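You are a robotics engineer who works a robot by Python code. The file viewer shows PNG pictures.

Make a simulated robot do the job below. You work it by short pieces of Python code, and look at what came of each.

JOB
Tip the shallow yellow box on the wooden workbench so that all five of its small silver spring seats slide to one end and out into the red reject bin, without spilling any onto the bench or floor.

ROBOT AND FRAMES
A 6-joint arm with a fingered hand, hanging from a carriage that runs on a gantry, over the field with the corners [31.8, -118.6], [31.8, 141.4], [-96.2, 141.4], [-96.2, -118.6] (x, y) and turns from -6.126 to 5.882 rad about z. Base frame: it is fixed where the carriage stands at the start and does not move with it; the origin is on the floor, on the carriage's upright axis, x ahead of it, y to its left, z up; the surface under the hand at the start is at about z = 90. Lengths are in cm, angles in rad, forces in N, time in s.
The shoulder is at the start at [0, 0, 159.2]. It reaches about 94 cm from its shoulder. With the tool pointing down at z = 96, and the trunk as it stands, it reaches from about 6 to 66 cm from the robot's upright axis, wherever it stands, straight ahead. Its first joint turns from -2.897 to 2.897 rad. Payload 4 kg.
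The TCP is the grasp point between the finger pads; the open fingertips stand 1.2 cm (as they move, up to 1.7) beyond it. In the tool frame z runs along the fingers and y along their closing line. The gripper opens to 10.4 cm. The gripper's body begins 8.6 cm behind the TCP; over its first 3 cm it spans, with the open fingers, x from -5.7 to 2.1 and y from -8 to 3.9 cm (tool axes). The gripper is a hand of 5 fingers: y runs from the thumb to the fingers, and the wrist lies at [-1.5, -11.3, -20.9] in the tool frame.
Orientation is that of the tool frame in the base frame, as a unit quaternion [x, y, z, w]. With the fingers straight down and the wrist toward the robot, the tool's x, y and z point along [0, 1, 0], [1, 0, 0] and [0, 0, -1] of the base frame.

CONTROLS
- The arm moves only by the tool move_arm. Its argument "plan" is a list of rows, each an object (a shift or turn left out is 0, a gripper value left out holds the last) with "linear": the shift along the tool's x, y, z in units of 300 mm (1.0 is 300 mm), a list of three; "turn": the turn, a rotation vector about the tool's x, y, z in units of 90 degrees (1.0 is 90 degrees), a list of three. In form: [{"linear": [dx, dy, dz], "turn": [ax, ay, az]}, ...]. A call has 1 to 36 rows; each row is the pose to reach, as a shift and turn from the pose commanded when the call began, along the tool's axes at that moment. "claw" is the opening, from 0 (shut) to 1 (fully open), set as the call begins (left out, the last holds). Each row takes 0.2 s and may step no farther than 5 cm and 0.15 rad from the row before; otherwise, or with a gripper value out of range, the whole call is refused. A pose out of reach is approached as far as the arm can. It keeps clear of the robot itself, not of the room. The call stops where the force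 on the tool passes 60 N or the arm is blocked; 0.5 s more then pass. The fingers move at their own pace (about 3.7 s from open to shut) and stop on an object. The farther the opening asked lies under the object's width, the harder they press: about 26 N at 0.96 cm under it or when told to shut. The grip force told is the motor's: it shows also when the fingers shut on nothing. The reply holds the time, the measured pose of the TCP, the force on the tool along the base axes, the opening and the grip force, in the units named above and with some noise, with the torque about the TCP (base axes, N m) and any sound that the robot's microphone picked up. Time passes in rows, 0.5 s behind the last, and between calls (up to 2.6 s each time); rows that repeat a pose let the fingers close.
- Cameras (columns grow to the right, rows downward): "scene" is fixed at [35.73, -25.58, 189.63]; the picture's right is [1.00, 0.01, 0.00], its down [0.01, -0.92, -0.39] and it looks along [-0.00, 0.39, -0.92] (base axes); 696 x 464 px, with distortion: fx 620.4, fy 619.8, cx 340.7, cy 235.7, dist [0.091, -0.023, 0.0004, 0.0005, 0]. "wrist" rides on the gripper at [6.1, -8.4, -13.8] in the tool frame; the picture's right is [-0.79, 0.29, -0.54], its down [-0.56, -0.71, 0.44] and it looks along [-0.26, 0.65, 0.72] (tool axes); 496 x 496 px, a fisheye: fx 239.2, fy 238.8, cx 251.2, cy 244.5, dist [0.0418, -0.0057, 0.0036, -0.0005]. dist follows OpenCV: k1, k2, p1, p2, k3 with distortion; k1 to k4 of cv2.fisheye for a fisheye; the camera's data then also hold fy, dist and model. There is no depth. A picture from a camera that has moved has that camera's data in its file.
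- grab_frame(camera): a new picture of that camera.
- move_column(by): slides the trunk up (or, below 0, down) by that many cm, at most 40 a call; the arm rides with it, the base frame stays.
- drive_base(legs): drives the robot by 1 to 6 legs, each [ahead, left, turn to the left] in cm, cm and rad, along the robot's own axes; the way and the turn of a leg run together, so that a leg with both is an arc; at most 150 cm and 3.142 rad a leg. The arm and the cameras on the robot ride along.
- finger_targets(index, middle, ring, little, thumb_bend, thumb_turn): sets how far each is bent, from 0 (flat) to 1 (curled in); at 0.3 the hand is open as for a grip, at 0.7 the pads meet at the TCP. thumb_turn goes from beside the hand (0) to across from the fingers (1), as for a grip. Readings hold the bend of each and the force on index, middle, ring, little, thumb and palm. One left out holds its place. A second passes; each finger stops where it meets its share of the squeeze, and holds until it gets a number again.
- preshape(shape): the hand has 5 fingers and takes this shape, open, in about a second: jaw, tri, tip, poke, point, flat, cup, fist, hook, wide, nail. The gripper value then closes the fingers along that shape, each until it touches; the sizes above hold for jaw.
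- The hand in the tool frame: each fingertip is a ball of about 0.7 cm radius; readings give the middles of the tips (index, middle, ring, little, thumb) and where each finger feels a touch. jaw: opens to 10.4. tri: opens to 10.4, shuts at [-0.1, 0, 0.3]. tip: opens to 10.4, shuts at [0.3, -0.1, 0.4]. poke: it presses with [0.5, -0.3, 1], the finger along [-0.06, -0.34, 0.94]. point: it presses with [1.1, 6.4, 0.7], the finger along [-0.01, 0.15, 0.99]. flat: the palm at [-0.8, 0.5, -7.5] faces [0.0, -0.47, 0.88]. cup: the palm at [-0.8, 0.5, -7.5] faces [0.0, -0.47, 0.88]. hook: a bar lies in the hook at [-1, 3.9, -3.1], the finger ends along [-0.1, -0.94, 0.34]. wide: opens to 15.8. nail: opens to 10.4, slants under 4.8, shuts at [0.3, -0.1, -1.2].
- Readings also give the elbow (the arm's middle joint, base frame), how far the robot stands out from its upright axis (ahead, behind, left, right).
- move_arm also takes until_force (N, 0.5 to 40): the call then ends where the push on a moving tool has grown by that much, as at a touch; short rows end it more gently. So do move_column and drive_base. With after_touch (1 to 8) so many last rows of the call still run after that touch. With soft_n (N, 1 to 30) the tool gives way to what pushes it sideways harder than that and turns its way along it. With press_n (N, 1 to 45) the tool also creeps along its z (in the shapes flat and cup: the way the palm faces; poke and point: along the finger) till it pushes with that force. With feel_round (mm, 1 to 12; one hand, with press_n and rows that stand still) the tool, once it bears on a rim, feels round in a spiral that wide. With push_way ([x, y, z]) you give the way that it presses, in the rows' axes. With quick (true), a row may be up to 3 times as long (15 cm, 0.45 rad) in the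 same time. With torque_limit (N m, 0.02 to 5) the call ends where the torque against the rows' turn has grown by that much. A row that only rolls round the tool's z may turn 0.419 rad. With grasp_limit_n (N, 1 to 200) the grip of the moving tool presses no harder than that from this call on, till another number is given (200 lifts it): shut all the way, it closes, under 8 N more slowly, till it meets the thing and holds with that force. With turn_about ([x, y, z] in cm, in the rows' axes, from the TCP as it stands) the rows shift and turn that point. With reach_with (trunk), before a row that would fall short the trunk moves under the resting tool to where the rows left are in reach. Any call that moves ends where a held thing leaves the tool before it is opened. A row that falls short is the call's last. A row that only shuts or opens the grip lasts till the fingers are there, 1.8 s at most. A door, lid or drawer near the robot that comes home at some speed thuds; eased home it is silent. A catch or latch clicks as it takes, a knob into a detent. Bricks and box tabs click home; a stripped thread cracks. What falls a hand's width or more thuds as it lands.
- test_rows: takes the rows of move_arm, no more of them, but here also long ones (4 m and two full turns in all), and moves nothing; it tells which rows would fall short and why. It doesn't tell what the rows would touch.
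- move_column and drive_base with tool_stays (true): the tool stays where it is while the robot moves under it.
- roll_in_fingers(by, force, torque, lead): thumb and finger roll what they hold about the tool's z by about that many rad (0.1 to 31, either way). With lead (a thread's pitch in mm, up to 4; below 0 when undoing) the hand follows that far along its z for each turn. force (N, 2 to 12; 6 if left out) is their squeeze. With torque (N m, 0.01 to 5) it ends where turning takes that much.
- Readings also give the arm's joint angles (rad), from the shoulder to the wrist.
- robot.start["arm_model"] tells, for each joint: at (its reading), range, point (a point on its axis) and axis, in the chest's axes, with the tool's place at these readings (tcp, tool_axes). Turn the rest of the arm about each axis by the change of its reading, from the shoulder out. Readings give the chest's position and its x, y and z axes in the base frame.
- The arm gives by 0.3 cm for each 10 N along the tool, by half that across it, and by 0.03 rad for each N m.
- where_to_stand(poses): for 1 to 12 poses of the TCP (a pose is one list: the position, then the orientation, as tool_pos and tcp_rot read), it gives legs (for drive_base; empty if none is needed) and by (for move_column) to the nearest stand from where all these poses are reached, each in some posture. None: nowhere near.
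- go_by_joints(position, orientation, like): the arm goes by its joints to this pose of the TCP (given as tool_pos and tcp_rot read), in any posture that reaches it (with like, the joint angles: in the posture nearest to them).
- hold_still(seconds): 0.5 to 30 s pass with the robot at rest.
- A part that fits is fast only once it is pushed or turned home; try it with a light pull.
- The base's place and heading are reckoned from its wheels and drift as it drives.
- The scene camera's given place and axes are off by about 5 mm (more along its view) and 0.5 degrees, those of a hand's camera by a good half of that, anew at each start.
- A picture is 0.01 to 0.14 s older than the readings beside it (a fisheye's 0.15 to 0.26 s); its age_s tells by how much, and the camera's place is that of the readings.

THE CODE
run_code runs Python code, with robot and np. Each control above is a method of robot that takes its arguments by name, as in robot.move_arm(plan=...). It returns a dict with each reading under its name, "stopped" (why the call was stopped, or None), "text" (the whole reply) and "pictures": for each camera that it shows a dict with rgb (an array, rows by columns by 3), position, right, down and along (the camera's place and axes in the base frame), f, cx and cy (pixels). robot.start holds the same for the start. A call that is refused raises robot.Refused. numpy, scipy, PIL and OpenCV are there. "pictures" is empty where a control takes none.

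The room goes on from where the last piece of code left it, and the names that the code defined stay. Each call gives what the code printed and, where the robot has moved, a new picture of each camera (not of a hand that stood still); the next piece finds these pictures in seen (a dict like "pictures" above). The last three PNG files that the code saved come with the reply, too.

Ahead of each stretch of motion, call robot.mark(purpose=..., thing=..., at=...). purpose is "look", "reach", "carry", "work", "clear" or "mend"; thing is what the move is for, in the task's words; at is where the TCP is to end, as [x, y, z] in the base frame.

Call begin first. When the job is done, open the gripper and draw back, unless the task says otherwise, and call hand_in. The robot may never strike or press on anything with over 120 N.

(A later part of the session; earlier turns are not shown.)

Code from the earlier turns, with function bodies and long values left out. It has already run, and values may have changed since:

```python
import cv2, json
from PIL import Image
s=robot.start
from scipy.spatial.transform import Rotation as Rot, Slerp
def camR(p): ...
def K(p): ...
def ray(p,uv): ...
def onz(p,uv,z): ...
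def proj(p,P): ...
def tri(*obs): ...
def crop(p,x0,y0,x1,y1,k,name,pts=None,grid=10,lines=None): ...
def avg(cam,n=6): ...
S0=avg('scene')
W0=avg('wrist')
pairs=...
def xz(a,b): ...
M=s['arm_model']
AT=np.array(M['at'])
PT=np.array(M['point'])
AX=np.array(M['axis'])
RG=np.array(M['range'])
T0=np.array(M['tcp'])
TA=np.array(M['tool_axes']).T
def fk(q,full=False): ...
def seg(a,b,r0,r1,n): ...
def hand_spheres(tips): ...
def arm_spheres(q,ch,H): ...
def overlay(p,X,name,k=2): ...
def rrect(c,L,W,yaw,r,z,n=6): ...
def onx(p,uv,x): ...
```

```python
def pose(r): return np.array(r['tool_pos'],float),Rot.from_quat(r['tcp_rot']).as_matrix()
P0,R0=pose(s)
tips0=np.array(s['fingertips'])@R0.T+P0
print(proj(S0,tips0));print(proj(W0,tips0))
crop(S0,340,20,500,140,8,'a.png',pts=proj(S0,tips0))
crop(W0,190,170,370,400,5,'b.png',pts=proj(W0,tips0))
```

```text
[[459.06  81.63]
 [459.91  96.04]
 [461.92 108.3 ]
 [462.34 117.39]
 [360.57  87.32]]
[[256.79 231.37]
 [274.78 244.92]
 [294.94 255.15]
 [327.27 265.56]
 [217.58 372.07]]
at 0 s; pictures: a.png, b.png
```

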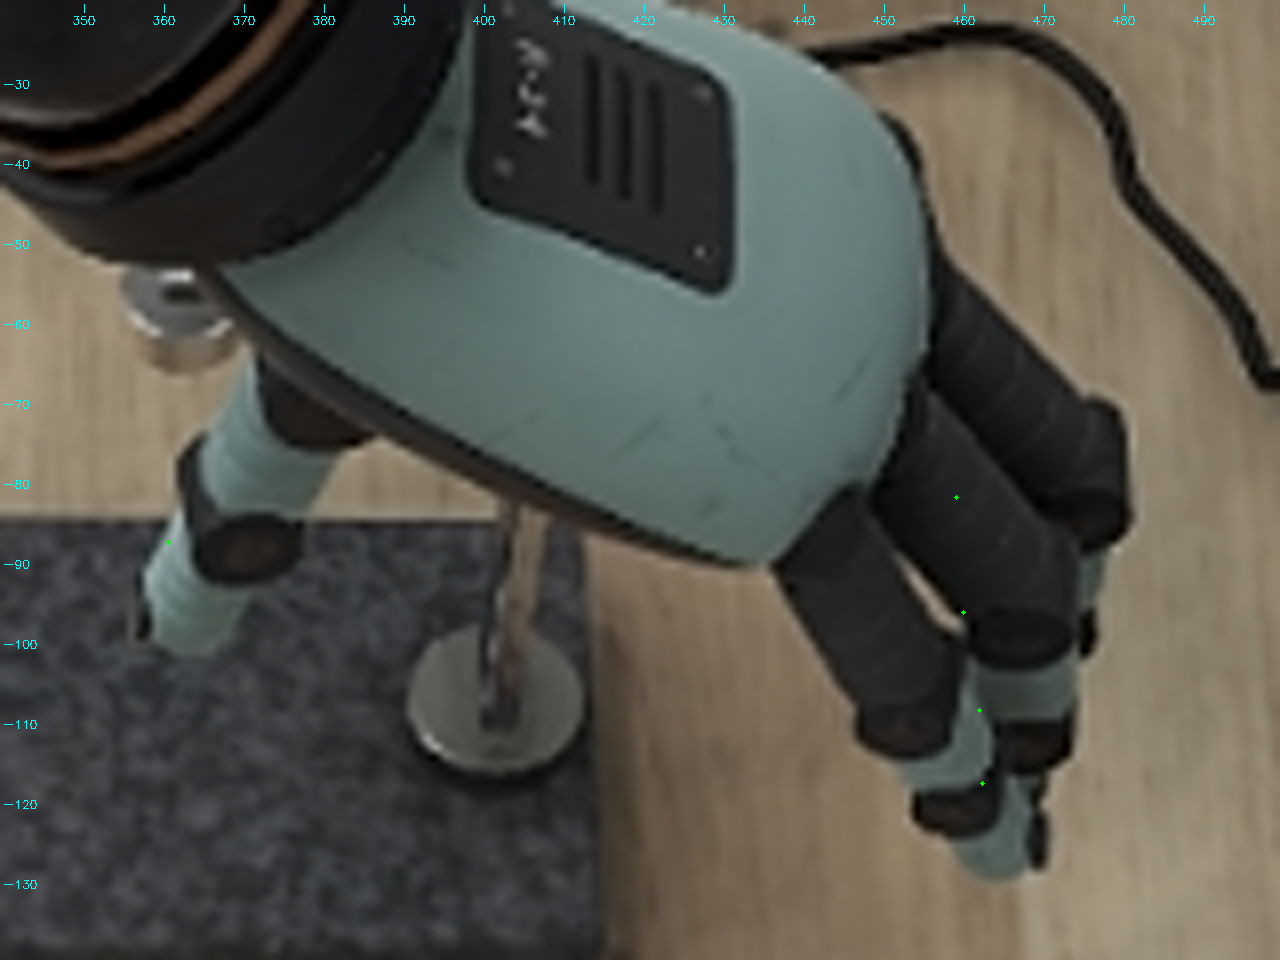

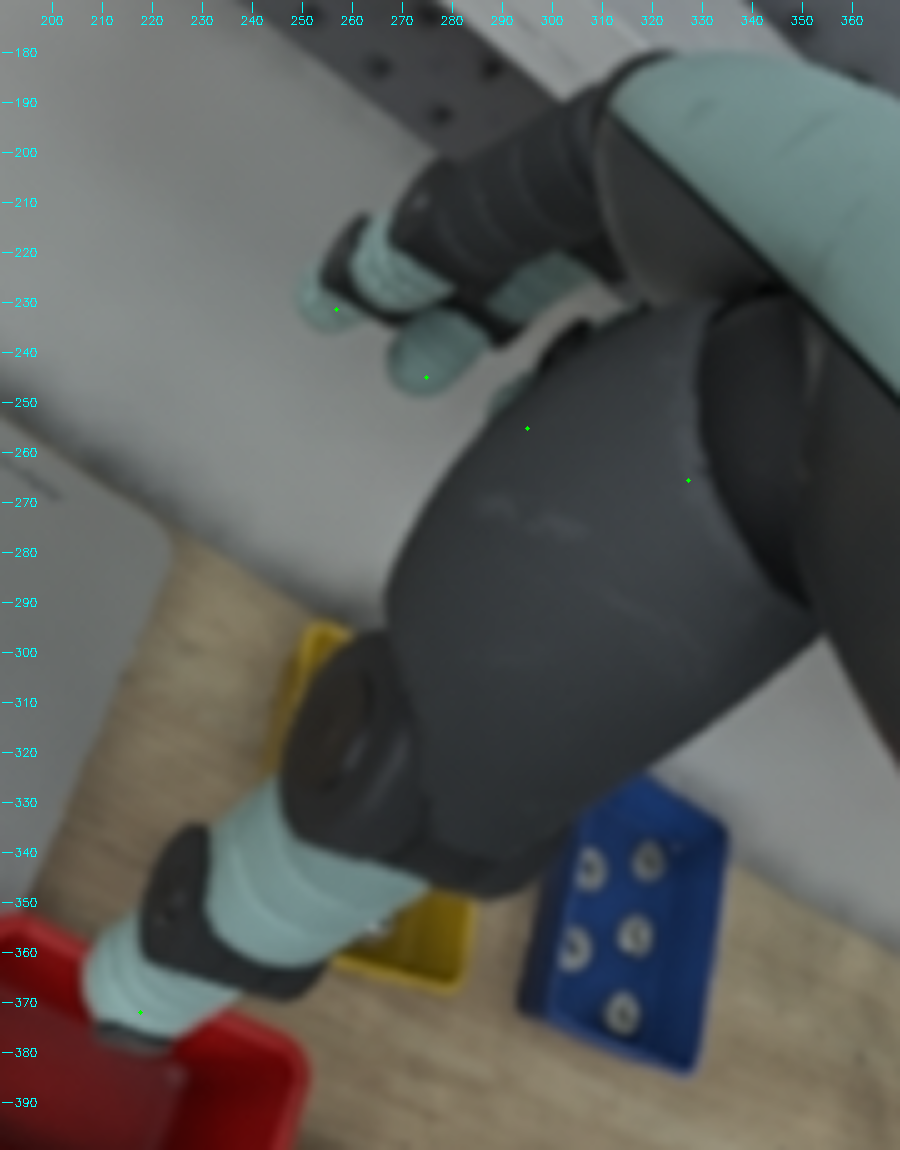

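```python
from scipy.optimize import least_squares
def adj(p,d):
    q=dict(p);R=camR(p);R2=R@Rot.from_rotvec(d[3:]).as_matrix()
    q['position']=np.array(p['position'])+R@d[:3];q['right'],q['down'],q['along']=R2.T;return q
known=[(S0,tips0[4],(363,95.5),1.5),(S0,tips0[3],(464,124),1.5),(W0,tips0[0],(255.3,229.3),1.2),(W0,tips0[1],(274,241.7),1.2),(W0,tips0[4],(217,366.5),1.8)]
tracks={k:[(S0,a),(W0,b)] for k,(a,b) in pairs.items()}
tracks['knot2']=[(S0,(249,364)),(W0,(214.7,477.3))]
flat={'knot','knot2'}
def BA():
    names=list(tracks);x0=np.r_[np.zeros(12),90,np.concatenate([tri(*tracks[k])[0] for k in names])]
    def res(x):
        c=lambda p:adj(p,x[6:12] if p['model']=='fisheye' else x[:6])
        r=[x[:6]/[.4,.4,.7,.007,.007,.007],x[6:12]/[.25,.25,.35,.004,.004,.004],[(x[12]-90)/.4]]
        for p,X,uv,sg in known: r.append((proj(c(p),X)[0]-uv)/sg)
        for i,k in enumerate(names):
            X=x[13+3*i:16+3*i]
            for p,uv in tracks[k]: r.append((proj(c(p),X)[0]-uv)/(1.0 if p['model']=='fisheye' else .6))
            if k in flat: r.append([(X[2]-x[12])/.03])
        return np.concatenate(r)
    o=least_squares(res,x0);x=o.x
    print('cost',o.cost,'scene',x[:3],np.degrees(x[3:6]),'wrist',x[6:9],np.degrees(x[9:12]),'bench',x[12])
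    return x[:6],x[6:12],{k:x[13+3*i:16+3*i] for i,k in enumerate(names)}
dS,dW,X=BA()
for k in X: print(k,X[k])
Sc=adj(S0,dS);Wc=adj(W0,dW)
for z in (93.5,94):
    C=np.array([onz(Sc,uv,z) for uv in [(423.7,320),(526.3,306.3),(549.5,387),(440,402)]])
    print(z,C,C.mean(0),np.linalg.norm(C-np.roll(C,1,0),axis=1),np.degrees(np.arctan2(*(C[1]+C[2]-C[0]-C[3])[1::-1])))
print('bin outer',[onz(Sc,uv,97.8) for uv in [(335.2,283),(399.3,283),(367,236.6),(367,331)]])
print('bin inner',[onz(Sc,uv,97.8) for uv in [(340.3,283),(394.3,283),(367,241),(367,325.5)]])
print('floor',[onz(Sc,uv,90.3) for uv in [(431,331),(516,320.5),(533,384)]])
```

```text
cost 4.843994390367457 scene [-0.08 -0.35 -0.19] [ 0.27 -0.1  -0.13] wrist [ 0.08  0.19 -0.32] [-0.08 -0.03  0.11] bench 90.14764752726302
knot [32.89 -5.08 90.15]
T [46.56 13.93 92.06]
binNE [43.95 13.59 98.54]
binNW [34.8  13.64 98.23]
binSE [43.9  -0.85 97.88]
binSW [34.86 -0.98 98.06]
yNE [64.66  3.74 93.76]
ySW [ 50.56 -10.52  93.9 ]
stamp [39.18 -6.58 96.23]
ring1 [29.16 25.   91.97]
ring2 [29.16 17.29 91.48]
knot2 [20.69 -4.83 90.15]
93.5 [[ 48.51   1.76  93.5 ]
 [ 64.93   4.28  93.5 ]
 [ 66.93  -8.31  93.5 ]
 [ 50.37 -10.86  93.5 ]] [57.69 -3.28 93.5 ] [12.76 16.61 12.74 16.76] 8.74277683418247
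94 [[ 48.44   1.62  94.  ]
 [ 64.78   4.13  94.  ]
 [ 66.77  -8.39  94.  ]
 [ 50.29 -10.93  94.  ]] [57.57 -3.4  94.  ] [12.69 16.53 12.68 16.67] 8.742776834182465
bin outer [array([34.38,  6.33, 97.8 ]), array([44.4 ,  6.44, 97.8 ]), array([39.4 , 14.29, 97.8 ]), array([39.3 , -1.27, 97.8 ])]
bin inner [array([35.17,  6.34, 97.8 ]), array([43.62,  6.44, 97.8 ]), array([39.39, 13.52, 97.8 ]), array([39.31, -0.42, 97.8 ])]
floor [array([50.04,  0.83, 90.3 ]), array([63.97,  2.82, 90.3 ]), array([65.49, -7.34, 90.3 ])]
at 0 s; pictures: none, as the robot has not moved
```

```python
import time
D=np.radians
Rz=lambda a:Rot.from_euler('z',a,degrees=True).as_matrix()
Ry=lambda a:Rot.from_euler('y',a,degrees=True).as_matrix()
Rx=lambda a:Rot.from_euler('x',a,degrees=True).as_matrix()
AXn=AX/np.maximum(np.linalg.norm(AX,axis=1,keepdims=True),1e-9);J6=[0,1,3,4,5,6]
SK=[np.array([[0,-a[2],a[1]],[a[2],0,-a[0]],[-a[1],a[0],0]]) for a in AXn];SK2=[k@k for k in SK]
TA=Rot.from_matrix(TA).as_matrix()
def fkj(q):
    R=np.eye(3);t=np.zeros(3);ps=[];ax=[]
    for i in J6:
        ps.append(R@PT[i]+t);ax.append(R@AXn[i]);a=q[i]-AT[i]
        Ri=np.eye(3)+np.sin(a)*SK[i]+(1-np.cos(a))*SK2[i];t=t+R@(PT[i]-Ri@PT[i]);R=R@Ri
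    P=R@T0+t;ps=np.array(ps);ax=np.array(ax)
    return P,R@TA,np.r_[np.cross(ax,P-ps).T,ax.T*30]
def ik(P,R,ch,q0,it=40):
    q=np.array(q0,float)
    for i in range(it):
        p,r,J=fkj(q);e=np.r_[P-ch-p,30*cv2.Rodrigues(R@r.T)[0][:,0]]
        if np.linalg.norm(e)<.01: break
        dq=np.linalg.solve(J.T@J+(.05+.02*e@e)*np.eye(6),J.T@e);dq*=min(1,.3/np.abs(dq).max())
        q[J6]+=dq;q=np.clip(q,RG[:,0],RG[:,1])
    return q,np.linalg.norm(e),np.linalg.svd(J,compute_uv=False)[-1]
def marg(q): return np.minimum(q-RG[:,0],RG[:,1]-q)[J6].min()
OB={'bench':[2,70,-80,90,80,90.1],'wall':[67.4,80,-99,99,0,300],'peg':[65.2,80,-99,52,120,300],'shelf':[55.4,70,-22,34,130,133],'hooks':[57,70,-30,40,141,155],
'tray':[17,34,4.8,31,90,92.7],'parts':[19,31.5,7.5,28,90,95],'binW':[34.3,35.2,-1.3,14.3,90,98],'binE':[43.6,44.4,-1.3,14.3,90,98],'binS':[34.3,44.4,-1.3,-.4,90,98],'binN':[34.3,44.4,13.5,14.3,90,98],
'stamp':[37.5,41,-8.5,-4.5,90,97.8],'scale':[44.3,66,11,28,90,92.2],'gauge':[34,50,30,50,90,118],'blue':[51,68,-30,-16.2,90,94],'sponge':[35,44,-30,-18.5,90,94]}
OBn=list(OB);OBa=np.array([OB[k] for k in OBn],float)
def clear(X,skip=()):
    lo=OBa[:,0::2];hi=OBa[:,1::2];d=np.maximum(lo[None]-X[:,None,:3],X[:,None,:3]-hi[None])
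    dd=np.linalg.norm(np.maximum(d,0),axis=2)+np.minimum(d.max(2),0)-X[:,3:4]
    for k in skip: dd[:,OBn.index(k)]=99
    i,j=np.unravel_index(dd.argmin(),dd.shape);return round(float(dd[i,j]),1),OBn[j],int(i)
BC=np.array([57.6,-3.4,93.9]);BY=8.7;BL,BW,BH=16.6,12.7,3.8
tipsG=[[1.2,6.9,0],[-1,7,.1],[-3.2,7,-.3],[-5.7,6.6,-2.3],[0,-7,-.3]]
HG=hand_spheres(tipsG)
rim=rrect((0,0),BL,BW,0,1.2,0,7)
def boxpts():
    out=[]
    for z,ins in((0,0),(-BH/2,.4),(-BH,.6)):
        r=rrect((0,0),BL-2*ins,BW-2*ins,0,1.1,z,4)
        for a,b in zip(r[:-1],r[1:]):
            n=int(np.ceil(np.linalg.norm(b-a)/.7));out+=[a+(b-a)*i/n for i in range(n)]
    return np.array(out)
BP=boxpts()
def grip(side,u,lean,n=-1.9,tau=0):
    # side=+1: thumb at +v ; lean>0: wrist toward -u
    y=np.array([0,-side,0.]);z=np.array([0,0,-1.]);R=np.c_[np.cross(y,z),y,z]
    return np.array([u,0,n]),Rx(-side*tau)@Ry(-lean)@R
def lip(phi): return rim[np.argmax(rim@Rz(phi)[:,0])]
def boxpose(L,psi,th,phi,Lb=None):
    R=Rz(psi)@Ry(th)@Rz(-phi);return np.array(L)-R@(lip(phi) if Lb is None else Lb),R
def tool(bp,g): return bp[0]+bp[1]@g[0],bp[1]@g[1]
def seedik(P,R,ch):
    best=None
    W=P+R@[-1.5,-11.3,-20.9]-ch
    for j6 in(-2,0,2):
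        o=ik(P,R,ch,[-np.arctan2(W[1],W[0]),.3,0,1.1,0,-.8,j6],80)
        if best is None or o[1]<best[1]-.02: best=o
    return best
def evalpath(bps,g,ch,show=False,q=None):
    if q is None: q=seedik(*tool(bps[0],g),ch)[0]
    worst=[0,9,99,99]
    for i,bp in enumerate(bps):
        P,R=tool(bp,g);q,e,sv=ik(P,R,ch,q);c=clear(arm_spheres(q,ch,HG),skip=('bench',) if P[2]<95 else ())
        worst=[max(worst[0],e),min(worst[1],marg(q)),min(worst[2],sv),min(worst[3],c[0])]
        if show: print(i,'tilt %.0f'%np.degrees(np.arccos(min(1,bp[1][2,2]))),P,q[J6],'e %.2f sv %.1f'%(e,sv),c,clear(np.c_[BP@bp[1].T+bp[0],np.zeros(len(BP))]))
        elif e>1: break
    return np.array(worst)
b0=(BC,Rz(BY));b1=(BC+[-1,0,9],Rz(BY))
g1=grip(-1,1.5,6);phi=150
p1=[b0,b1]+[boxpose([x,8,z],psi,th,phi) for th,x,z,psi in[(20,43,103,163),(45,40,102,170),(70,40,100.5,170),(90,41,99.5,170),(110,42,99.5,170),(125,42,99.5,170),(138,42,100.5,170)]]
print('(i)');evalpath(p1,g1,np.array([15,-20,148.]),True)
g2=grip(1,-2.5,25);phi=15
p2=[b0,b1,(BC+[-4,2,12],Rz(50)),(BC+[-8,5,13],Rz(90))]+[boxpose([x,5,z],psi,th,phi) for th,x,z,psi in[(20,41,103,140),(45,40,102,165),(70,40,100.5,170),(90,41,99,170),(110,42,99,170),(125,42,99,170),(138,42,99.5,170)]]
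print('(ii)');evalpath(p2,g2,np.array([0,0,159.2]),True)
```

```text
(i)
0 tilt 0 [59.08 -3.17 92.  ] [ 0.06  0.48  1.1  -1.47 -0.92 -0.15] e 6.84 sv 9.3 (-1.7, 'wall', 57) (0.0, 'bench', 166)
1 tilt 0 [ 58.08  -3.17 101.  ] [ 0.13  0.57  1.36 -1.47 -0.8   0.34] e 23.82 sv 11.1 (-7.7, 'wall', 59) (1.8, 'wall', 70)
2 tilt 20 [ 53.66   4.57 105.05] [-0.12  0.43  1.92 -1.47 -0.9   0.59] e 27.01 sv 7.3 (-4.5, 'peg', 54) (1.8, 'binE', 190)
3 tilt 45 [ 49.11   6.23 108.59] [-0.41  0.14  2.28 -1.47 -1.3   0.22] e 13.90 sv 0.7 (9.4, 'shelf', 60) (1.9, 'binE', 190)
4 tilt 70 [ 45.51   6.87 110.4 ] [-0.8   0.08  2.36 -1.47 -1.86  0.49] e 21.05 sv 5.1 (9.7, 'binE', 24) (1.9, 'binE', 190)
5 tilt 90 [ 42.84   7.51 110.72] [-1.17  0.07  2.23 -1.47 -2.01  0.63] e 29.48 sv 6.6 (7.4, 'gauge', 54) (2.1, 'binE', 111)
6 tilt 110 [ 39.95   8.2  110.7 ] [-1.53  0.    2.19 -1.47 -2.01  0.56] e 40.98 sv 6.6 (4.0, 'parts', 24) (2.2, 'binE', 26)
7 tilt 125 [ 37.17   8.69 109.78] [-1.87 -0.13  2.15 -1.47 -2.01  0.48] e 50.98 sv 6.6 (2.4, 'bench', 24) (2.2, 'binE', 26)
8 tilt 138 [ 35.01   9.07 109.42] [-2.18 -0.28  2.09 -1.47 -2.01  0.4 ] e 58.97 sv 6.6 (-1.9, 'bench', 24) (2.9, 'binE', 26)
(ii)
0 tilt 0 [55.13 -3.78 92.  ] [-0.27  0.39  0.76  0.87 -0.59  1.13] e 0.00 sv 6.9 (1.2, 'binE', 61) (0.0, 'bench', 166)
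1 tilt 0 [ 54.13  -3.78 101.  ] [-0.31  0.3   1.22  1.17 -0.79  0.72] e 0.00 sv 11.2 (7.1, 'blue', 46) (1.8, 'wall', 70)
2 tilt 0 [ 51.99  -3.32 104.  ] [ 0.08  0.02  1.69  0.13 -0.94  0.63] e 0.00 sv 7.0 (5.9, 'binE', 69) (4.1, 'wall', 68)
3 tilt 0 [ 49.6  -0.9 105. ] [ 0.46  0.19  1.52 -1.11 -0.88  0.85] e 0.00 sv 9.9 (6.6, 'binS', 69) (5.1, 'binE', 167)
4 tilt 20 [ 51.6   -0.64 105.25] [ 0.42  0.36  1.33 -1.3  -0.87  0.32] e 0.00 sv 11.0 (6.4, 'wall', 57) (1.7, 'binE', 243)
5 tilt 45 [ 50.01   4.9  109.  ] [ 0.35  0.23  1.61 -1.37 -0.77 -0.08] e 0.00 sv 10.5 (9.5, 'peg', 56) (1.9, 'binE', 166)
6 tilt 70 [ 46.17   6.44 110.94] [ 0.39 -0.08  1.87 -1.14 -0.52 -0.62] e 0.00 sv 9.9 (10.7, 'binE', 69) (1.9, 'binE', 166)
7 tilt 90 [ 43.3    7.12 110.81] [ 0.42 -0.28  1.83 -0.99 -0.16 -1.11] e 0.01 sv 8.8 (10.5, 'binS', 69) (1.6, 'binE', 86)
8 tilt 110 [ 40.21   7.84 110.74] [ 0.5  -0.33  1.62 -1.1   0.22 -1.58] e 0.01 sv 7.0 (8.1, 'parts', 75) (1.9, 'binE', 0)
9 tilt 125 [ 37.3    8.36 109.76] [ 0.6  -0.25  1.26 -1.4   0.44 -2.08] e 0.01 sv 5.9 (4.8, 'parts', 75) (1.9, 'binE', 0)
10 tilt 138 [ 35.04   8.75 108.81] [ 0.81  0.02  0.46 -1.47  0.28 -2.84] e 18.76 sv 1.1 (-1.6, 'bench', 75) (2.2, 'binE', 0)
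at 0 s; pictures: none, as the robot has not moved
```

```python
def quick(bps,g,ch):
    P,R=tool(bps[0],g);W=P+R@[-1.5,-11.3,-20.9]-ch
    if np.linalg.norm(W)>70: return None
    q=np.array([-np.arctan2(W[1],W[0]),.3,0,1.1,0,-.8,0]);p,r,_=fkj(q)
    # seed roll
    best=min(np.linspace(-3,3,7),key=lambda a:np.linalg.norm(fkj(np.r_[q[:6],a])[1]-R));q[6]=best
    m=9;svm=99
    for bp in bps:
        q,e,sv=ik(*tool(bp,g),ch,q,25)
        if e>.1: return None
        m=min(m,marg(q));svm=min(svm,sv)
    return m,svm
t0=time.time()
def pour(phi,psis,y=8): return [boxpose([x,y,z],psi,th,phi) for (th,x,z),psi in zip([(20,42,103),(45,40,102),(70,40,100.5),(90,41,99.5),(110,42,99.5),(125,42,99.5),(136,42,100)],psis)]
opts={'i150':(g1,[b0,b1]+pour(150,[163,170,170,170,170,170,170])),
'i135':(g1,[b0,b1]+pour(135,[150,160,160,160,160,160,160])),
'ii0':(g2,p2[:4]+pour(0,[130,155,165,165,165,165,165],6)),
'ii-20':(g2,p2[:4]+pour(-20,[110,135,150,150,150,150,150],6)),
'ii-45':(g2,p2[:4]+pour(-45,[70,90,110,120,120,120,120],6)),
'F':(g2,[b0,b1]+pour(-45,[-45,-60,-70,-75,-75,-75,-75],9)),
}
for k,(g,bps) in opts.items():
    res=[]
    for x in (0,15,30):
        for y in (-45,-30,-15,0,15,30):
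            for z in (139,149,159):
                o=quick(bps,g,np.array([x,y,z],float))
                if o: res.append((round(o[0],2),round(o[1],1),x,y,z))
    print(k,len(res),[tuple(map(float,r)) for r in sorted(res)[::-1][:8]],time.time()-t0)
```

```text
i150 0 [] 0.3040943145751953
i135 0 [] 0.5885369777679443
ii0 1 [(0.16, 1.7, 0.0, 0.0, 159.0)] 1.0295772552490234
ii-20 0 [] 1.461644172668457
ii-45 0 [] 1.8939034938812256
F 0 [] 2.3157246112823486
at 0 s; pictures: none, as the robot has not moved
```

```python
t0=time.time()
opts['ii0_180']=(g2,p2[:4]+pour(0,[130,155,170,178,180,180,180],6))
opts['ii15_180']=(g2,p2[:4]+pour(15,[140,165,175,180,180,180,180],4))
opts['ii-15_180']=(g2,p2[:4]+pour(-15,[115,140,160,170,175,175,175],9))
opts['i180']=(g1,[b0,b1]+pour(170,[180,180,180,180,180,180,180]))
opts['F90']=(g2,[b0,b1]+pour(-45,[-40,-50,-70,-85,-90,-90,-90],9))
for k,(g,bps) in opts.items():
    res=[];res2=[]
    for x in (-10,-5,0,5,10,15,20,25,30):
        for y in (-40,-30,-20,-10,0,10,20,30):
            for z in (144,149,154,159,164):
                o=quick(bps,g,np.array([x,y,z],float))
                if o: res.append((round(o[0],2),round(o[1],1),x,y,z))
    print(k,len(res),[tuple(map(float,r)) for r in sorted(res)[::-1][:8]],time.time()-t0)
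```

```text
i150 0 [] 1.8717083930969238
i135 0 [] 3.4812371730804443
ii0 10 [(0.16, 1.7, 0.0, 0.0, 159.0), (0.15, 3.4, 0.0, -10.0, 159.0), (0.12, 3.2, -5.0, -10.0, 154.0), (0.11, 2.9, -5.0, 10.0, 159.0), (0.09, 0.5, -10.0, 10.0, 154.0), (0.04, 4.3, -5.0, 0.0, 154.0), (0.01, 5.2, 5.0, -10.0, 159.0), (0.01, 2.1, 5.0, 0.0, 159.0)] 6.448746681213379
ii-20 0 [] 9.217423677444458
ii-45 0 [] 12.031062364578247
F 0 [] 14.619049310684204
ii0_180 6 [(0.2, 1.3, 5.0, -10.0, 164.0), (0.15, 2.6, 0.0, -10.0, 159.0), (0.12, 3.2, -5.0, -10.0, 154.0), (0.04, 5.7, -5.0, 0.0, 154.0), (0.01, 1.4, 5.0, -10.0, 159.0), (0.0, 4.7, -10.0, 0.0, 149.0)] 17.555596113204956
ii15_180 1 [(0.12, 3.2, -5.0, -10.0, 154.0)] 20.492353439331055
ii-15_180 1 [(0.01, 1.3, 5.0, -10.0, 164.0)] 23.39724588394165
i180 1 [(0.13, 0.3, 10.0, -40.0, 149.0)] 25.034234523773193
F90 0 [] 27.687856674194336
at 0 s; pictures: none, as the robot has not moved
```

```python
def table(g,phi,psi,bx,by,y=8):
    print('phi',phi,'psi',psi,'base',bx,by)
    zs=np.arange(141,166,3)
    print('     ',' '.join('%5d'%z for z in zs))
    for th,x,z in [(-1,0,0),(10,41,103),(25,40,103),(45,40,102),(60,40,101),(75,40,100),(90,41,99),(105,42,99),(120,42,99),(130,42,99),(140,42,99.5)]:
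        bp=b0 if th<0 else boxpose([x,y,z],psi,th,phi);row=[]
        for cz in zs:
            ch=np.array([bx,by,cz],float);q,e,sv=seedik(*tool(bp,g),ch)
            row.append('%5.2f'%marg(q) if e<.1 else '    -')
            if e<.1: c=clear(arm_spheres(q,ch,HG),skip=('bench',) if th<0 else ())
        print('%4d '%th,' '.join(row),c if any('.' in r for r in row) else '')
g2=grip(1,-2.2,25)
for a in [(20,170,0,0),(0,170,0,0),(-15,170,0,0),(20,170,0,-20),(0,175,0,-20),(-15,180,5,-25)]: table(g2,*a)
```

```text
phi 20 psi 170 base 0 0
        141   144   147   150   153   156   159   162   165
  -1      -  0.09  0.21  0.32  0.42  0.51  0.59  0.43     - (1.4, 'binE', 61)
  10      -     -     -     -     -  0.04  0.17  0.11     - (4.2, 'shelf', 17)
  25      -     -     -     -     -     -  0.00  0.11  0.22 (6.1, 'shelf', 17)
  45      -     -     -     -     -  0.03  0.13  0.22  0.31 (9.1, 'binE', 69)
  60      -     -     -  0.05  0.15  0.24  0.32  0.39  0.44 (9.7, 'binE', 69)
  75   0.02  0.13  0.23  0.31  0.37  0.43  0.48  0.51  0.54 (10.0, 'binE', 69)
  90   0.19  0.27  0.36  0.45  0.52  0.53  0.54  0.55  0.55 (9.9, 'binE', 69)
 105   0.26  0.36  0.45  0.52  0.51  0.50  0.48  0.45  0.41 (7.7, 'parts', 75)
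 120   0.40  0.44  0.41  0.37  0.33  0.28  0.21  0.13  0.01 (3.9, 'parts', 75)
 130   0.35  0.30  0.25  0.18  0.11  0.02     -     -     - (1.8, 'parts', 75)
 140   0.19  0.12  0.04     -     -     -     -  0.18     - (0.4, 'tray', 75)
phi 0 psi 170 base 0 0
        141   144   147   150   153   156   159   162   165
  -1      -  0.09  0.21  0.32  0.42  0.51  0.59  0.43     - (1.4, 'binE', 61)
  10      -     -     -     -  0.08     -     -     -     - (2.0, 'shelf', 13)
  25      -     -     -     -     -     -     -  0.07  0.20 (1.9, 'shelf', 17)
  45      -     -     -     -     -     -  0.00  0.14  0.27 (9.1, 'shelf', 72)
  60      -     -     -     -     -  0.15  0.30  0.43  0.53 (10.1, 'gauge', 21)
  75      -     -  0.13  0.33  0.46  0.54  0.62  0.71  0.81 (9.6, 'gauge', 21)
  90   0.15  0.22  0.30  0.37  0.46  0.55  0.64  0.74  0.85 (9.1, 'gauge', 21)
 105   0.19  0.27  0.36  0.45  0.54  0.64  0.74  0.79  0.82 (8.6, 'gauge', 32)
 120   0.30  0.39  0.49  0.59  0.69  0.71  0.75  0.79  0.84 (4.6, 'parts', 75)
 130   0.42  0.52  0.62  0.67  0.70  0.74  0.78  0.84  0.91 (1.6, 'parts', 75)
 140   0.55  0.65  0.67  0.70  0.75  0.80  0.76  0.37  0.59 (-0.9, 'parts', 75)
phi -15 psi 170 base 0 0
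        141   144   147   150   153   156   159   162   165
  -1      -  0.09  0.21  0.32  0.42  0.51  0.59  0.43     - (1.4, 'binE', 61)
  10      -     -     -     -     -     -     -     -     - 
  25      -     -     -     -     -     -     -     -  0.16 (-1.0, 'shelf', 17)
  45      -     -     -     -     -     -     -     -     - 
  60      -     -     -     -     -     -     -  0.01  0.19 (9.3, 'binE', 24)
  75      -     -     -     -     -  0.12  0.31  0.46  0.58 (9.3, 'binE', 24)
  90      -     -  0.17  0.25  0.34  0.42  0.51  0.61  0.71 (9.0, 'binE', 24)
 105   0.04  0.13  0.21  0.30  0.39  0.49  0.59  0.69  0.73 (9.2, 'binN', 24)
 120   0.16  0.25  0.34  0.44  0.54  0.60  0.63  0.67  0.71 (8.0, 'binN', 21)
 130   0.28  0.38  0.48  0.55  0.58  0.62  0.66  0.71  0.64 (6.6, 'binW', 20)
 140   0.42  0.52  0.54  0.58  0.63  0.58  0.43  0.24     - (4.7, 'tray', 75)
phi 20 psi 170 base 0 -20
        141   144   147   150   153   156   159   162   165
  -1      -     -  0.07  0.20  0.33     -     -     -     - (1.4, 'binE', 61)
  10      -     -  0.02  0.12  0.22  0.33  0.43  0.35     - (4.1, 'shelf', 16)
  25      -     -     -  0.11  0.23  0.34  0.44  0.54  0.62 (6.1, 'shelf', 17)
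  45      -  0.08  0.27  0.44  0.58  0.69  0.78  0.85  0.90 (9.1, 'binE', 69)
  60   0.44  0.47  0.52  0.58  0.65  0.72  0.80  0.89  0.99 (9.7, 'binE', 69)
  75   0.33  0.39  0.45  0.52  0.59  0.68  0.77  0.86  0.97 (10.0, 'binE', 69)
  90   0.35  0.42  0.49  0.57  0.66  0.75  0.85  0.96  1.01 (9.9, 'binE', 69)
 105   0.42  0.50  0.59  0.68  0.78  0.88  0.96  0.99  1.03 (7.7, 'parts', 75)
 120   0.55  0.64  0.74  0.84  0.93  0.96  1.00  0.96  0.86 (3.9, 'parts', 75)
 130   0.66  0.77  0.87  0.93  0.96  0.98  0.87  0.61     - (1.8, 'parts', 75)
 140   0.78  0.89  0.93  0.96  1.01  0.87     -     -     - (0.4, 'tray', 75)
phi 0 psi 175 base 0 -20
        141   144   147   150   153   156   159   162   165
  -1      -     -  0.07  0.20  0.33     -     -     -     - (1.4, 'binE', 61)
  10   0.01  0.14     -     -     -     -     -     -     - (1.3, 'shelf', 13)
  25      -     -     -     -  0.11  0.23  0.35  0.46  0.45 (1.3, 'shelf', 17)
  45      -     -     -  0.07  0.24  0.40  0.54  0.65  0.75 (8.7, 'shelf', 73)
  60      -     -  0.31  0.58  0.77  0.84  0.91  0.99  1.08 (9.6, 'gauge', 21)
  75   0.43  0.47  0.53  0.59  0.65  0.73  0.81  0.90  1.00 (9.4, 'gauge', 32)
  90   0.40  0.46  0.53  0.60  0.68  0.76  0.85  0.95  1.06 (9.1, 'gauge', 32)
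 105   0.44  0.51  0.59  0.68  0.77  0.87  0.97  1.06  1.08 (8.8, 'gauge', 32)
 120   0.55  0.64  0.73  0.83  0.93  0.92  0.90  0.87  0.82 (4.7, 'parts', 75)
 130   0.66  0.76  0.87  0.87  0.85  0.81  0.75  0.65     - (1.8, 'parts', 75)
 140   0.79  0.90  0.86  0.82  0.75  0.65  0.40     -     - (-0.3, 'parts', 75)
phi -15 psi 180 base 5 -25
        141   144   147   150   153   156   159   162   165
  -1      -     -     -  0.07  0.23     -     -     -     - (1.4, 'binE', 61)
  10      -     -     -     -     -     -     -     -     - 
  25      -     -     -     -     -     -  0.07  0.22  0.38 (-2.4, 'shelf', 16)
  45      -  0.02     -     -     -     -  0.04  0.23  0.41 (5.6, 'shelf', 73)
  60   0.15  0.22     -     -     -  0.26  0.57  0.78  0.92 (9.2, 'binE', 24)
  75   0.28  0.32  0.37  0.42  0.48  0.55  0.63  0.71  0.79 (9.3, 'binE', 24)
  90   0.02  0.29  0.35  0.41  0.48  0.56  0.65  0.74  0.84 (9.1, 'binE', 24)
 105   0.25  0.32  0.39  0.48  0.56  0.65  0.75  0.86  0.89 (9.2, 'binN', 24)
 120   0.36  0.45  0.54  0.61  0.62  0.62  0.62  0.61  0.59 (8.0, 'binW', 21)
 130   0.49  0.53  0.53  0.52  0.50  0.47  0.44  0.39  0.32 (6.7, 'binW', 21)
 140   0.51  0.49  0.45  0.42  0.37  0.30  0.21     -     - (5.8, 'binW', 21)
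at 0 s; pictures: none, as the robot has not moved
```

```python
CH=np.array([0.05,0.03,159.22])
g2=grip(1,-2.2,25)
Pg,Rg=tool(b0,g2);Ppre=Pg+[0,0,7.5]
qpre,e,sv=seedik(Ppre,Rg,CH);print(qpre,e,sv,Ppre,Rot.from_matrix(Rg).as_quat())
HW=hand_spheres([[1.2,8.6,-1.4],[-1,8.7,-1.4],[-3.4,8.7,-1.6],[-5.9,8,-3.3],[0,-8.6,-1.4]])
for t in np.linspace(0,1,11):
    q=AT+(qpre-AT)*t;print(round(t,1),fk(q)[0]+CH,clear(arm_spheres(q,CH,HW)))
```

```text
[-0.29  0.33  0.    1.12  1.09 -0.76  0.81] 6.633030471714714e-06 10.602669295587878 [55.43 -3.73 99.5 ] [ 0.97  0.07  0.22 -0.02]
0.0 [ 43.69  20.01 128.04] (2.3, 'shelf', 46)
0.1 [ 45.72  22.28 125.83] (0.9, 'shelf', 21)
0.2 [ 48.16  23.71 123.65] (0.8, 'shelf', 20)
0.3 [ 50.93  24.12 121.29] (0.8, 'shelf', 25)
0.4 [ 53.8   23.35 118.58] (1.5, 'shelf', 27)
0.5 [ 56.47  21.34 115.48] (1.3, 'shelf', 75)
0.6 [ 58.58  18.08 112.01] (-0.3, 'shelf', 75)
0.7 [ 59.75  13.68 108.37] (1.1, 'wall', 24)
0.8 [ 59.71   8.36 104.84] (2.4, 'wall', 24)
0.9 [ 58.27   2.43 101.75] (5.3, 'wall', 24)
1.0 [55.43 -3.73 99.5 ] (5.7, 'blue', 46)
at 0 s; pictures: none, as the robot has not moved
```

```python
def rows(poses,cur):
    P,R=cur;out=[]
    for p,r in poses:
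        out.append({'linear':[float(v) for v in R.T@(p-P)/30],'turn':[float(v) for v in Rot.from_matrix(R.T@r).as_rotvec()/(np.pi/2)]})
    return out
def steps(poses,cur):
    a=[cur]+list(poses)
    return max(np.linalg.norm(p[0]-q[0]) for p,q in zip(a[:-1],a[1:])),max(Rot.from_matrix(p[1].T@q[1]).magnitude() for p,q in zip(a[:-1],a[1:]))
def ease(n,a=.25):
    t=np.linspace(0,1,2001);v=np.minimum(1,np.minimum(t,1-t)/a);v=np.sin(v*np.pi/2);c=np.cumsum(v);c=(c-c[0])/(c[-1]-c[0])
    return np.interp(np.arange(1,n+1)/n,t,c)
def slerp(Ra,Rb,t): return Ra@Rot.from_rotvec(Rot.from_matrix(Ra.T@Rb).as_rotvec()*t).as_matrix()
def sim(poses,q,ch,H,every=1,skip=()):
    for i,(p,r) in enumerate(poses):
        q,e,sv=ik(p,r,ch,q)
        if i%every==0 or i==len(poses)-1: print(i,p,q[J6],'e %.2f sv %.1f'%(e,sv),clear(arm_spheres(q,ch,H),skip))
    return q
ctrl=np.array([44,3,108.])
way=[((1-t)**2*P0+2*t*(1-t)*ctrl+t*t*Ppre,slerp(R0,Rg,t)) for t in ease(20)]
print(steps(way,(P0,R0)));sim(way,AT,CH,HW)
r=robot.test_rows(plan=rows(way,(P0,R0)));print(r['text'])
```

```text
(np.float64(2.866567594998596), 0.09002174891529922)
0 [ 43.71  19.69 127.66] [-0.39  0.34  2.2  -0.6  -2.    0.89] e 0.01 sv 7.6 (2.4, 'shelf', 46)
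1 [ 43.74  18.76 126.56] [-0.37  0.31  2.2  -0.66 -1.98  0.97] e 0.00 sv 7.2 (2.7, 'shelf', 23)
2 [ 43.82  17.35 124.89] [-0.33  0.27  2.2  -0.75 -1.94  1.09] e 0.00 sv 6.7 (3.1, 'shelf', 22)
3 [ 43.98  15.62 122.85] [-0.28  0.23  2.19 -0.89 -1.89  1.26] e 0.00 sv 6.0 (3.7, 'shelf', 21)
4 [ 44.24  13.78 120.67] [-0.22  0.21  2.16 -1.08 -1.86  1.49] e 0.01 sv 5.3 (5.0, 'shelf', 21)
5 [ 44.58  11.98 118.54] [-0.17  0.2   2.12 -1.3  -1.84  1.76] e 0.01 sv 4.9 (6.6, 'shelf', 21)
6 [ 45.01  10.26 116.49] [-0.13  0.21  2.06 -1.47 -1.84  2.05] e 2.01 sv 4.7 (8.0, 'shelf', 20)
7 [ 45.52   8.62 114.54] [-0.1   0.22  1.98 -1.47 -1.87  2.33] e 8.46 sv 4.8 (8.9, 'shelf', 25)
8 [ 46.11   7.05 112.66] [-0.08  0.24  1.89 -1.47 -1.91  2.58] e 13.61 sv 5.0 (8.4, 'shelf', 75)
9 [ 46.78   5.56 110.88] [-0.06  0.26  1.8  -1.47 -1.96  2.79] e 17.45 sv 5.5 (6.7, 'shelf', 75)
10 [ 47.54   4.15 109.18] [-0.06  0.29  1.69 -1.47 -2.01  3.  ] e 20.59 sv 5.7 (5.8, 'shelf', 75)
11 [ 48.38   2.82 107.56] [-0.05  0.33  1.57 -1.47 -2.01  3.  ] e 18.66 sv 5.3 (5.8, 'shelf', 75)
12 [ 49.31   1.56 106.03] [-0.03  0.37  1.44 -1.47 -2.01  3.  ] e 17.28 sv 4.8 (6.5, 'shelf', 75)
13 [ 50.32   0.38 104.59] [-0.02  0.43  1.32 -1.47 -2.01  3.  ] e 16.64 sv 4.1 (7.2, 'stamp', 46)
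14 [ 51.41  -0.73 103.24] [-0.    0.48  1.2  -1.47 -2.01  3.  ] e 16.66 sv 3.4 (5.8, 'shelf', 74)
15 [ 52.56  -1.74 101.99] [ 0.01  0.52  1.1  -1.47 -2.01  3.  ] e 17.06 sv 2.7 (4.7, 'shelf', 74)
16 [ 53.67  -2.59 100.93] [ 0.03  0.55  1.04 -1.47 -2.01  3.  ] e 17.55 sv 2.2 (4.0, 'shelf', 74)
17 [ 54.6   -3.22 100.14] [ 0.04  0.57  1.01 -1.47 -2.01  3.  ] e 18.00 sv 1.9 (3.6, 'shelf', 74)
18 [55.21 -3.6  99.66] [ 0.05  0.57  0.99 -1.47 -2.01  3.  ] e 18.32 sv 1.8 (3.3, 'shelf', 74)
19 [55.43 -3.73 99.5 ] [ 0.06  0.58  0.99 -1.47 -2.01  3.  ] e 18.44 sv 1.8 (3.3, 'shelf', 74)
would fall short: row 7, 8, 9, 10, 11, 12, 13, 14, 15, 16, 17, 18, 19, 20 (row 7: joint 4 at its end (1 is at the shoulder); short by 0.7 cm and 0.017 rad; another posture of the arm reaches the last pose; with reach_with the robot looks for a place from which the rows are in reach)
fingertips at the last pose, as now bent (base frame): [[57.4, -9.3, 99.6], [55.6, -9.7, 98.6], [53.5, -10.0, 98.1], [50.5, -10.1, 98.7], [54.6, 2.1, 99.2]]
at 0 s; pictures: scene, wrist
```

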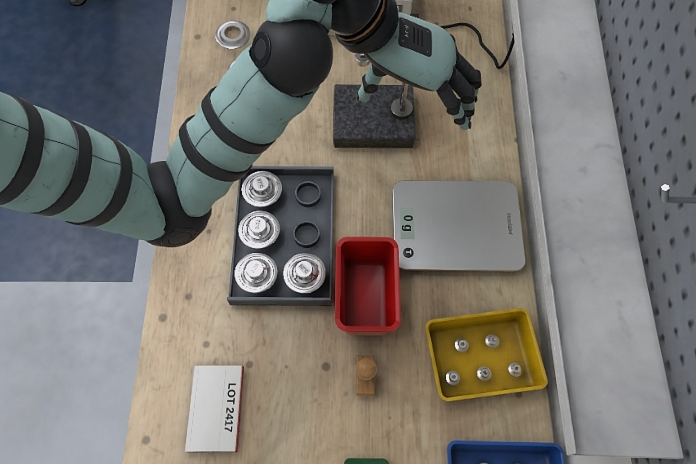

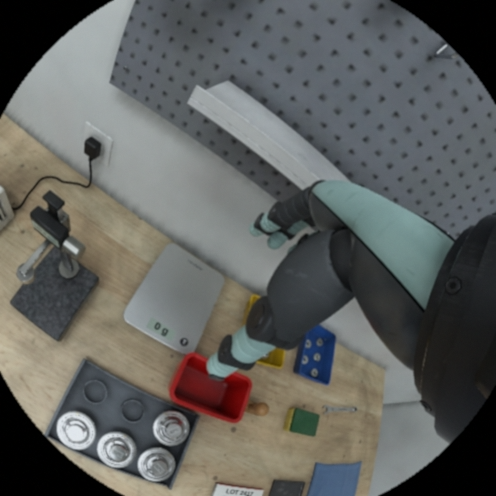

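```python
def jpath(x,ts):
    c1=AT+(qpre-AT)/3;c2=AT+(qpre-AT)*2/3
    c1=c1.copy();c2=c2.copy();c1[J6]+=x[:6];c2[J6]+=x[6:]
    return [(1-t)**3*AT+3*t*(1-t)**2*c1+3*t*t*(1-t)*c2+t**3*qpre for t in ts]
def clearf(X):
    lo=OBa[:,0::2];hi=OBa[:,1::2];d=np.maximum(lo[None]-X[:,None,:3],X[:,None,:3]-hi[None])
    return (np.linalg.norm(np.maximum(d,0),axis=2)+np.minimum(d.max(2),0)-X[:,3:4]).min()
ts=np.linspace(0,1,15)
def res(x):
    Q=jpath(x,ts);F=[fkj(q) for q in Q];r=[x*.5]
    for a,b in zip(F[:-1],F[1:]): r+= [b[0]-a[0],25*cv2.Rodrigues(a[1].T@b[1])[0][:,0]]
    for t,q in zip(ts[1:-1],Q[1:-1]): r.append([3*max(0,min(5,2.4+12*t)-clearf(arm_spheres(q,CH,HW)))])
    return np.concatenate(r)
xo=least_squares(res,np.zeros(12),max_nfev=25).x
Q=jpath(xo,ease(20));way=[(fkj(q)[0]+CH,fkj(q)[1]) for q in Q]
for q,w in zip(Q,way): print(w[0],q[J6],'sv %.1f'%np.linalg.svd(fkj(q)[2])[1][-1],clear(arm_spheres(q,CH,HW)))
c0=(fkj(AT)[0]+CH,fkj(AT)[1])
print(steps(way,c0))
r=robot.test_rows(plan=rows(way,c0));print(r['text'])
```

```text
[ 43.7   19.61 127.53] [-0.39  0.34  2.2  -0.57 -1.99  0.86] sv 7.5 (2.5, 'shelf', 46)
[ 43.72  18.53 126.17] [-0.35  0.29  2.2  -0.51 -1.94  0.81] sv 6.9 (2.8, 'shelf', 33)
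[ 43.8   17.07 124.37] [-0.31  0.24  2.21 -0.42 -1.86  0.75] sv 6.0 (3.2, 'shelf', 21)
[ 44.07  15.5  122.51] [-0.26  0.17  2.21 -0.3  -1.77  0.68] sv 4.7 (3.9, 'shelf', 21)
[ 44.6   13.92 120.82] [-0.22  0.12  2.19 -0.17 -1.67  0.6 ] sv 3.4 (4.9, 'shelf', 21)
[ 45.36  12.38 119.3 ] [-0.2   0.07  2.17 -0.04 -1.57  0.54] sv 2.1 (5.7, 'shelf', 20)
[ 46.29  10.82 117.84] [-0.18  0.04  2.14  0.1  -1.48  0.48] sv 0.9 (6.6, 'shelf', 19)
[ 47.3    9.24 116.32] [-0.18  0.02  2.1   0.23 -1.4   0.43] sv 0.3 (7.2, 'shelf', 25)
[ 48.32   7.66 114.7 ] [-0.18  0.01  2.05  0.36 -1.32  0.4 ] sv 1.4 (8.1, 'shelf', 25)
[ 49.3    6.13 112.96] [-0.2   0.02  1.99  0.48 -1.24  0.38] sv 2.5 (9.1, 'peg', 22)
[ 50.22   4.69 111.13] [-0.21  0.03  1.92  0.6  -1.17  0.37] sv 3.6 (9.3, 'wall', 24)
[ 51.05   3.37 109.25] [-0.23  0.05  1.84  0.71 -1.1   0.38] sv 4.7 (9.0, 'wall', 24)
[ 51.82   2.16 107.37] [-0.25  0.08  1.75  0.81 -1.04  0.4 ] sv 5.9 (8.8, 'wall', 24)
[ 52.54   1.06 105.57] [-0.27  0.12  1.65  0.89 -0.98  0.44] sv 7.1 (8.8, 'wall', 24)
[ 53.23   0.02 103.88] [-0.28  0.16  1.54  0.97 -0.92  0.5 ] sv 8.3 (7.8, 'binE', 69)
[ 53.91  -1.01 102.37] [-0.29  0.21  1.42  1.02 -0.87  0.57] sv 9.7 (7.4, 'binE', 69)
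[ 54.52  -2.01 101.13] [-0.3   0.26  1.3   1.06 -0.82  0.66] sv 10.9 (7.7, 'binE', 69)
[ 55.01  -2.89 100.23] [-0.3   0.3   1.2   1.08 -0.79  0.74] sv 11.4 (6.7, 'blue', 46)
[55.32 -3.51 99.68] [-0.29  0.32  1.14  1.09 -0.77  0.79] sv 10.8 (6.0, 'blue', 46)
[55.43 -3.73 99.5 ] [-0.29  0.33  1.12  1.09 -0.76  0.81] sv 10.6 (5.7, 'blue', 46)
(np.float64(2.5149049654790794), 0.10750897978838819)
every row is in reach
fingertips at the last pose, as now bent (base frame): [[57.4, -9.3, 99.6], [55.5, -9.7, 98.6], [53.5, -10.0, 98.1], [50.5, -10.1, 98.7], [54.6, 2.1, 99.2]]
at 0 s; pictures: scene, wrist
```

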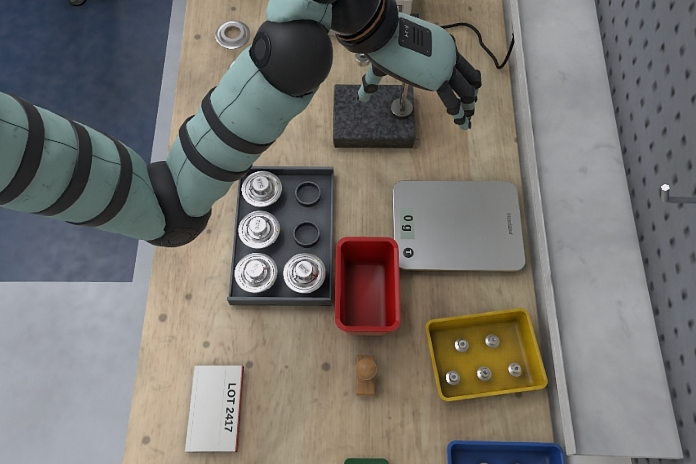

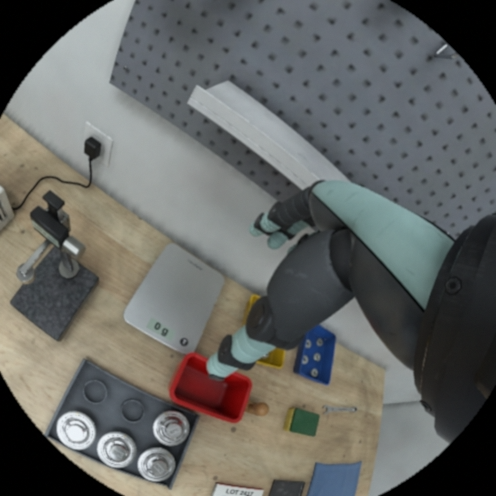

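```python
for a in [(22,172,0,0),(22,185,0,0),(22,195,0,0),(22,172,0,-10),(25,178,2,-12)]: table(g2,*a,y=3.3)
```

```text
phi 22 psi 172 base 0 0
        141   144   147   150   153   156   159   162   165
  -1      -  0.09  0.21  0.32  0.42  0.51  0.59  0.43     - (1.4, 'binE', 61)
  10      -     -     -     -     -  0.04  0.21     -     - (4.3, 'shelf', 17)
  25      -     -     -     -     -     -     -  0.05  0.16 (6.2, 'shelf', 17)
  45      -     -     -     -     -     -  0.01  0.09  0.17 (9.2, 'binE', 69)
  60      -     -     -     -     -  0.06  0.13  0.19  0.25 (9.6, 'binE', 69)
  75      -     -  0.02  0.08  0.13  0.18  0.22  0.25  0.28 (9.9, 'binS', 69)
  90   0.10  0.13  0.16  0.18  0.20  0.22  0.23  0.23  0.23 (9.6, 'binS', 69)
 105   0.17  0.17  0.17  0.16  0.15  0.13  0.11  0.09  0.06 (8.0, 'binW', 75)
 120   0.09  0.05  0.02     -     -     -     -     -     - (7.0, 'binW', 75)
 130      -     -     -     -     -     -     -     -     - 
 140      -     -     -     -     -     -     -     -     - 
phi 22 psi 185 base 0 0
        141   144   147   150   153   156   159   162   165
  -1      -  0.09  0.21  0.32  0.42  0.51  0.59  0.43     - (1.4, 'binE', 61)
  10      -     -     -     -  0.01     -     -     -     - (3.6, 'shelf', 16)
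  25      -     -     -     -     -     -     -  0.01  0.14 (3.7, 'shelf', 17)
  45      -     -     -     -     -     -     -     -  0.02 (9.4, 'binE', 69)
  60      -     -     -     -     -     -     -     -  0.04 (9.7, 'binE', 69)
  75      -     -     -     -     -     -     -     -  0.03 (9.8, 'binE', 69)
  90      -     -     -     -     -     -     -     -     - 
 105      -     -     -     -     -     -     -     -     - 
 120      -     -     -     -     -     -     -     -     - 
 130      -     -     -     -     -     -     -     -     - 
 140      -     -     -     -     -     -     -     -     - 
phi 22 psi 195 base 0 0
        141   144   147   150   153   156   159   162   165
  -1      -  0.09  0.21  0.32  0.42  0.51  0.59  0.43     - (1.4, 'binE', 61)
  10      -     -     -     -     -     -     -     -     - 
  25      -     -     -     -     -     -     -  0.02  0.06 (2.3, 'shelf', 17)
  45      -     -     -     -     -     -     -     -     - 
  60      -     -     -     -     -     -     -     -     - 
  75      -     -     -     -     -     -     -     -     - 
  90      -     -     -     -     -     -     -     -     - 
 105      -     -     -     -     -     -     -     -     - 
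 120      -     -     -     -     -     -     -     -     - 
 130      -     -     -     -     -     -     -     -     - 
 140      -     -     -     -     -     -     -     -     - 
phi 22 psi 172 base 0 -10
        141   144   147   150   153   156   159   162   165
  -1      -     -  0.07  0.19  0.30  0.41  0.37     -     - (1.4, 'binE', 61)
  10      -     -     -     -     -  0.07  0.20  0.33     - (4.3, 'shelf', 17)
  25      -     -     -     -     -     -  0.09  0.19  0.29 (6.2, 'shelf', 17)
  45      -     -     -     -  0.05  0.16  0.26  0.35  0.42 (9.2, 'binE', 69)
  60      -     -  0.08  0.20  0.31  0.39  0.47  0.53  0.58 (9.6, 'binE', 69)
  75   0.20  0.27  0.35  0.42  0.51  0.60  0.65  0.67  0.70 (9.9, 'binS', 69)
  90   0.21  0.29  0.38  0.47  0.56  0.66  0.73  0.73  0.72 (9.6, 'binS', 69)
 105   0.28  0.37  0.47  0.57  0.67  0.72  0.69  0.66  0.61 (8.0, 'binW', 75)
 120   0.42  0.52  0.63  0.63  0.58  0.52  0.44  0.34  0.17 (7.0, 'binW', 75)
 130   0.55  0.56  0.50  0.43  0.34  0.23  0.08     -     - (5.0, 'bench', 75)
 140   0.43  0.35  0.26  0.15  0.00     -     -  0.29     - (2.8, 'bench', 75)
phi 25 psi 178 base 2 -12
        141   144   147   150   153   156   159   162   165
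  -1      -     -  0.00  0.11  0.23  0.34  0.46     -     - (1.4, 'binE', 61)
  10      -     -     -     -     -  0.03  0.15  0.28     - (4.2, 'shelf', 17)
  25      -     -     -     -     -     -  0.06  0.16  0.26 (5.6, 'shelf', 17)
  45      -     -     -     -  0.03  0.13  0.22  0.30  0.38 (9.0, 'binE', 69)
  60      -     -  0.06  0.16  0.25  0.33  0.40  0.45  0.50 (9.4, 'binE', 69)
  75   0.15  0.25  0.33  0.40  0.45  0.49  0.53  0.55  0.57 (9.6, 'binE', 69)
  90   0.21  0.29  0.38  0.48  0.55  0.56  0.56  0.55  0.54 (9.3, 'binS', 69)
 105   0.29  0.39  0.49  0.52  0.50  0.48  0.45  0.41  0.36 (7.4, 'binW', 75)
 120   0.44  0.43  0.39  0.34  0.29  0.22  0.14  0.04     - (6.4, 'binW', 75)
 130   0.33  0.27  0.20  0.13  0.04     -     -     -  0.17 (4.8, 'bench', 75)
 140   0.15  0.07     -     -     -     -  0.05  0.10     - (2.6, 'bench', 75)
at 0 s; pictures: none, as the robot has not moved
```

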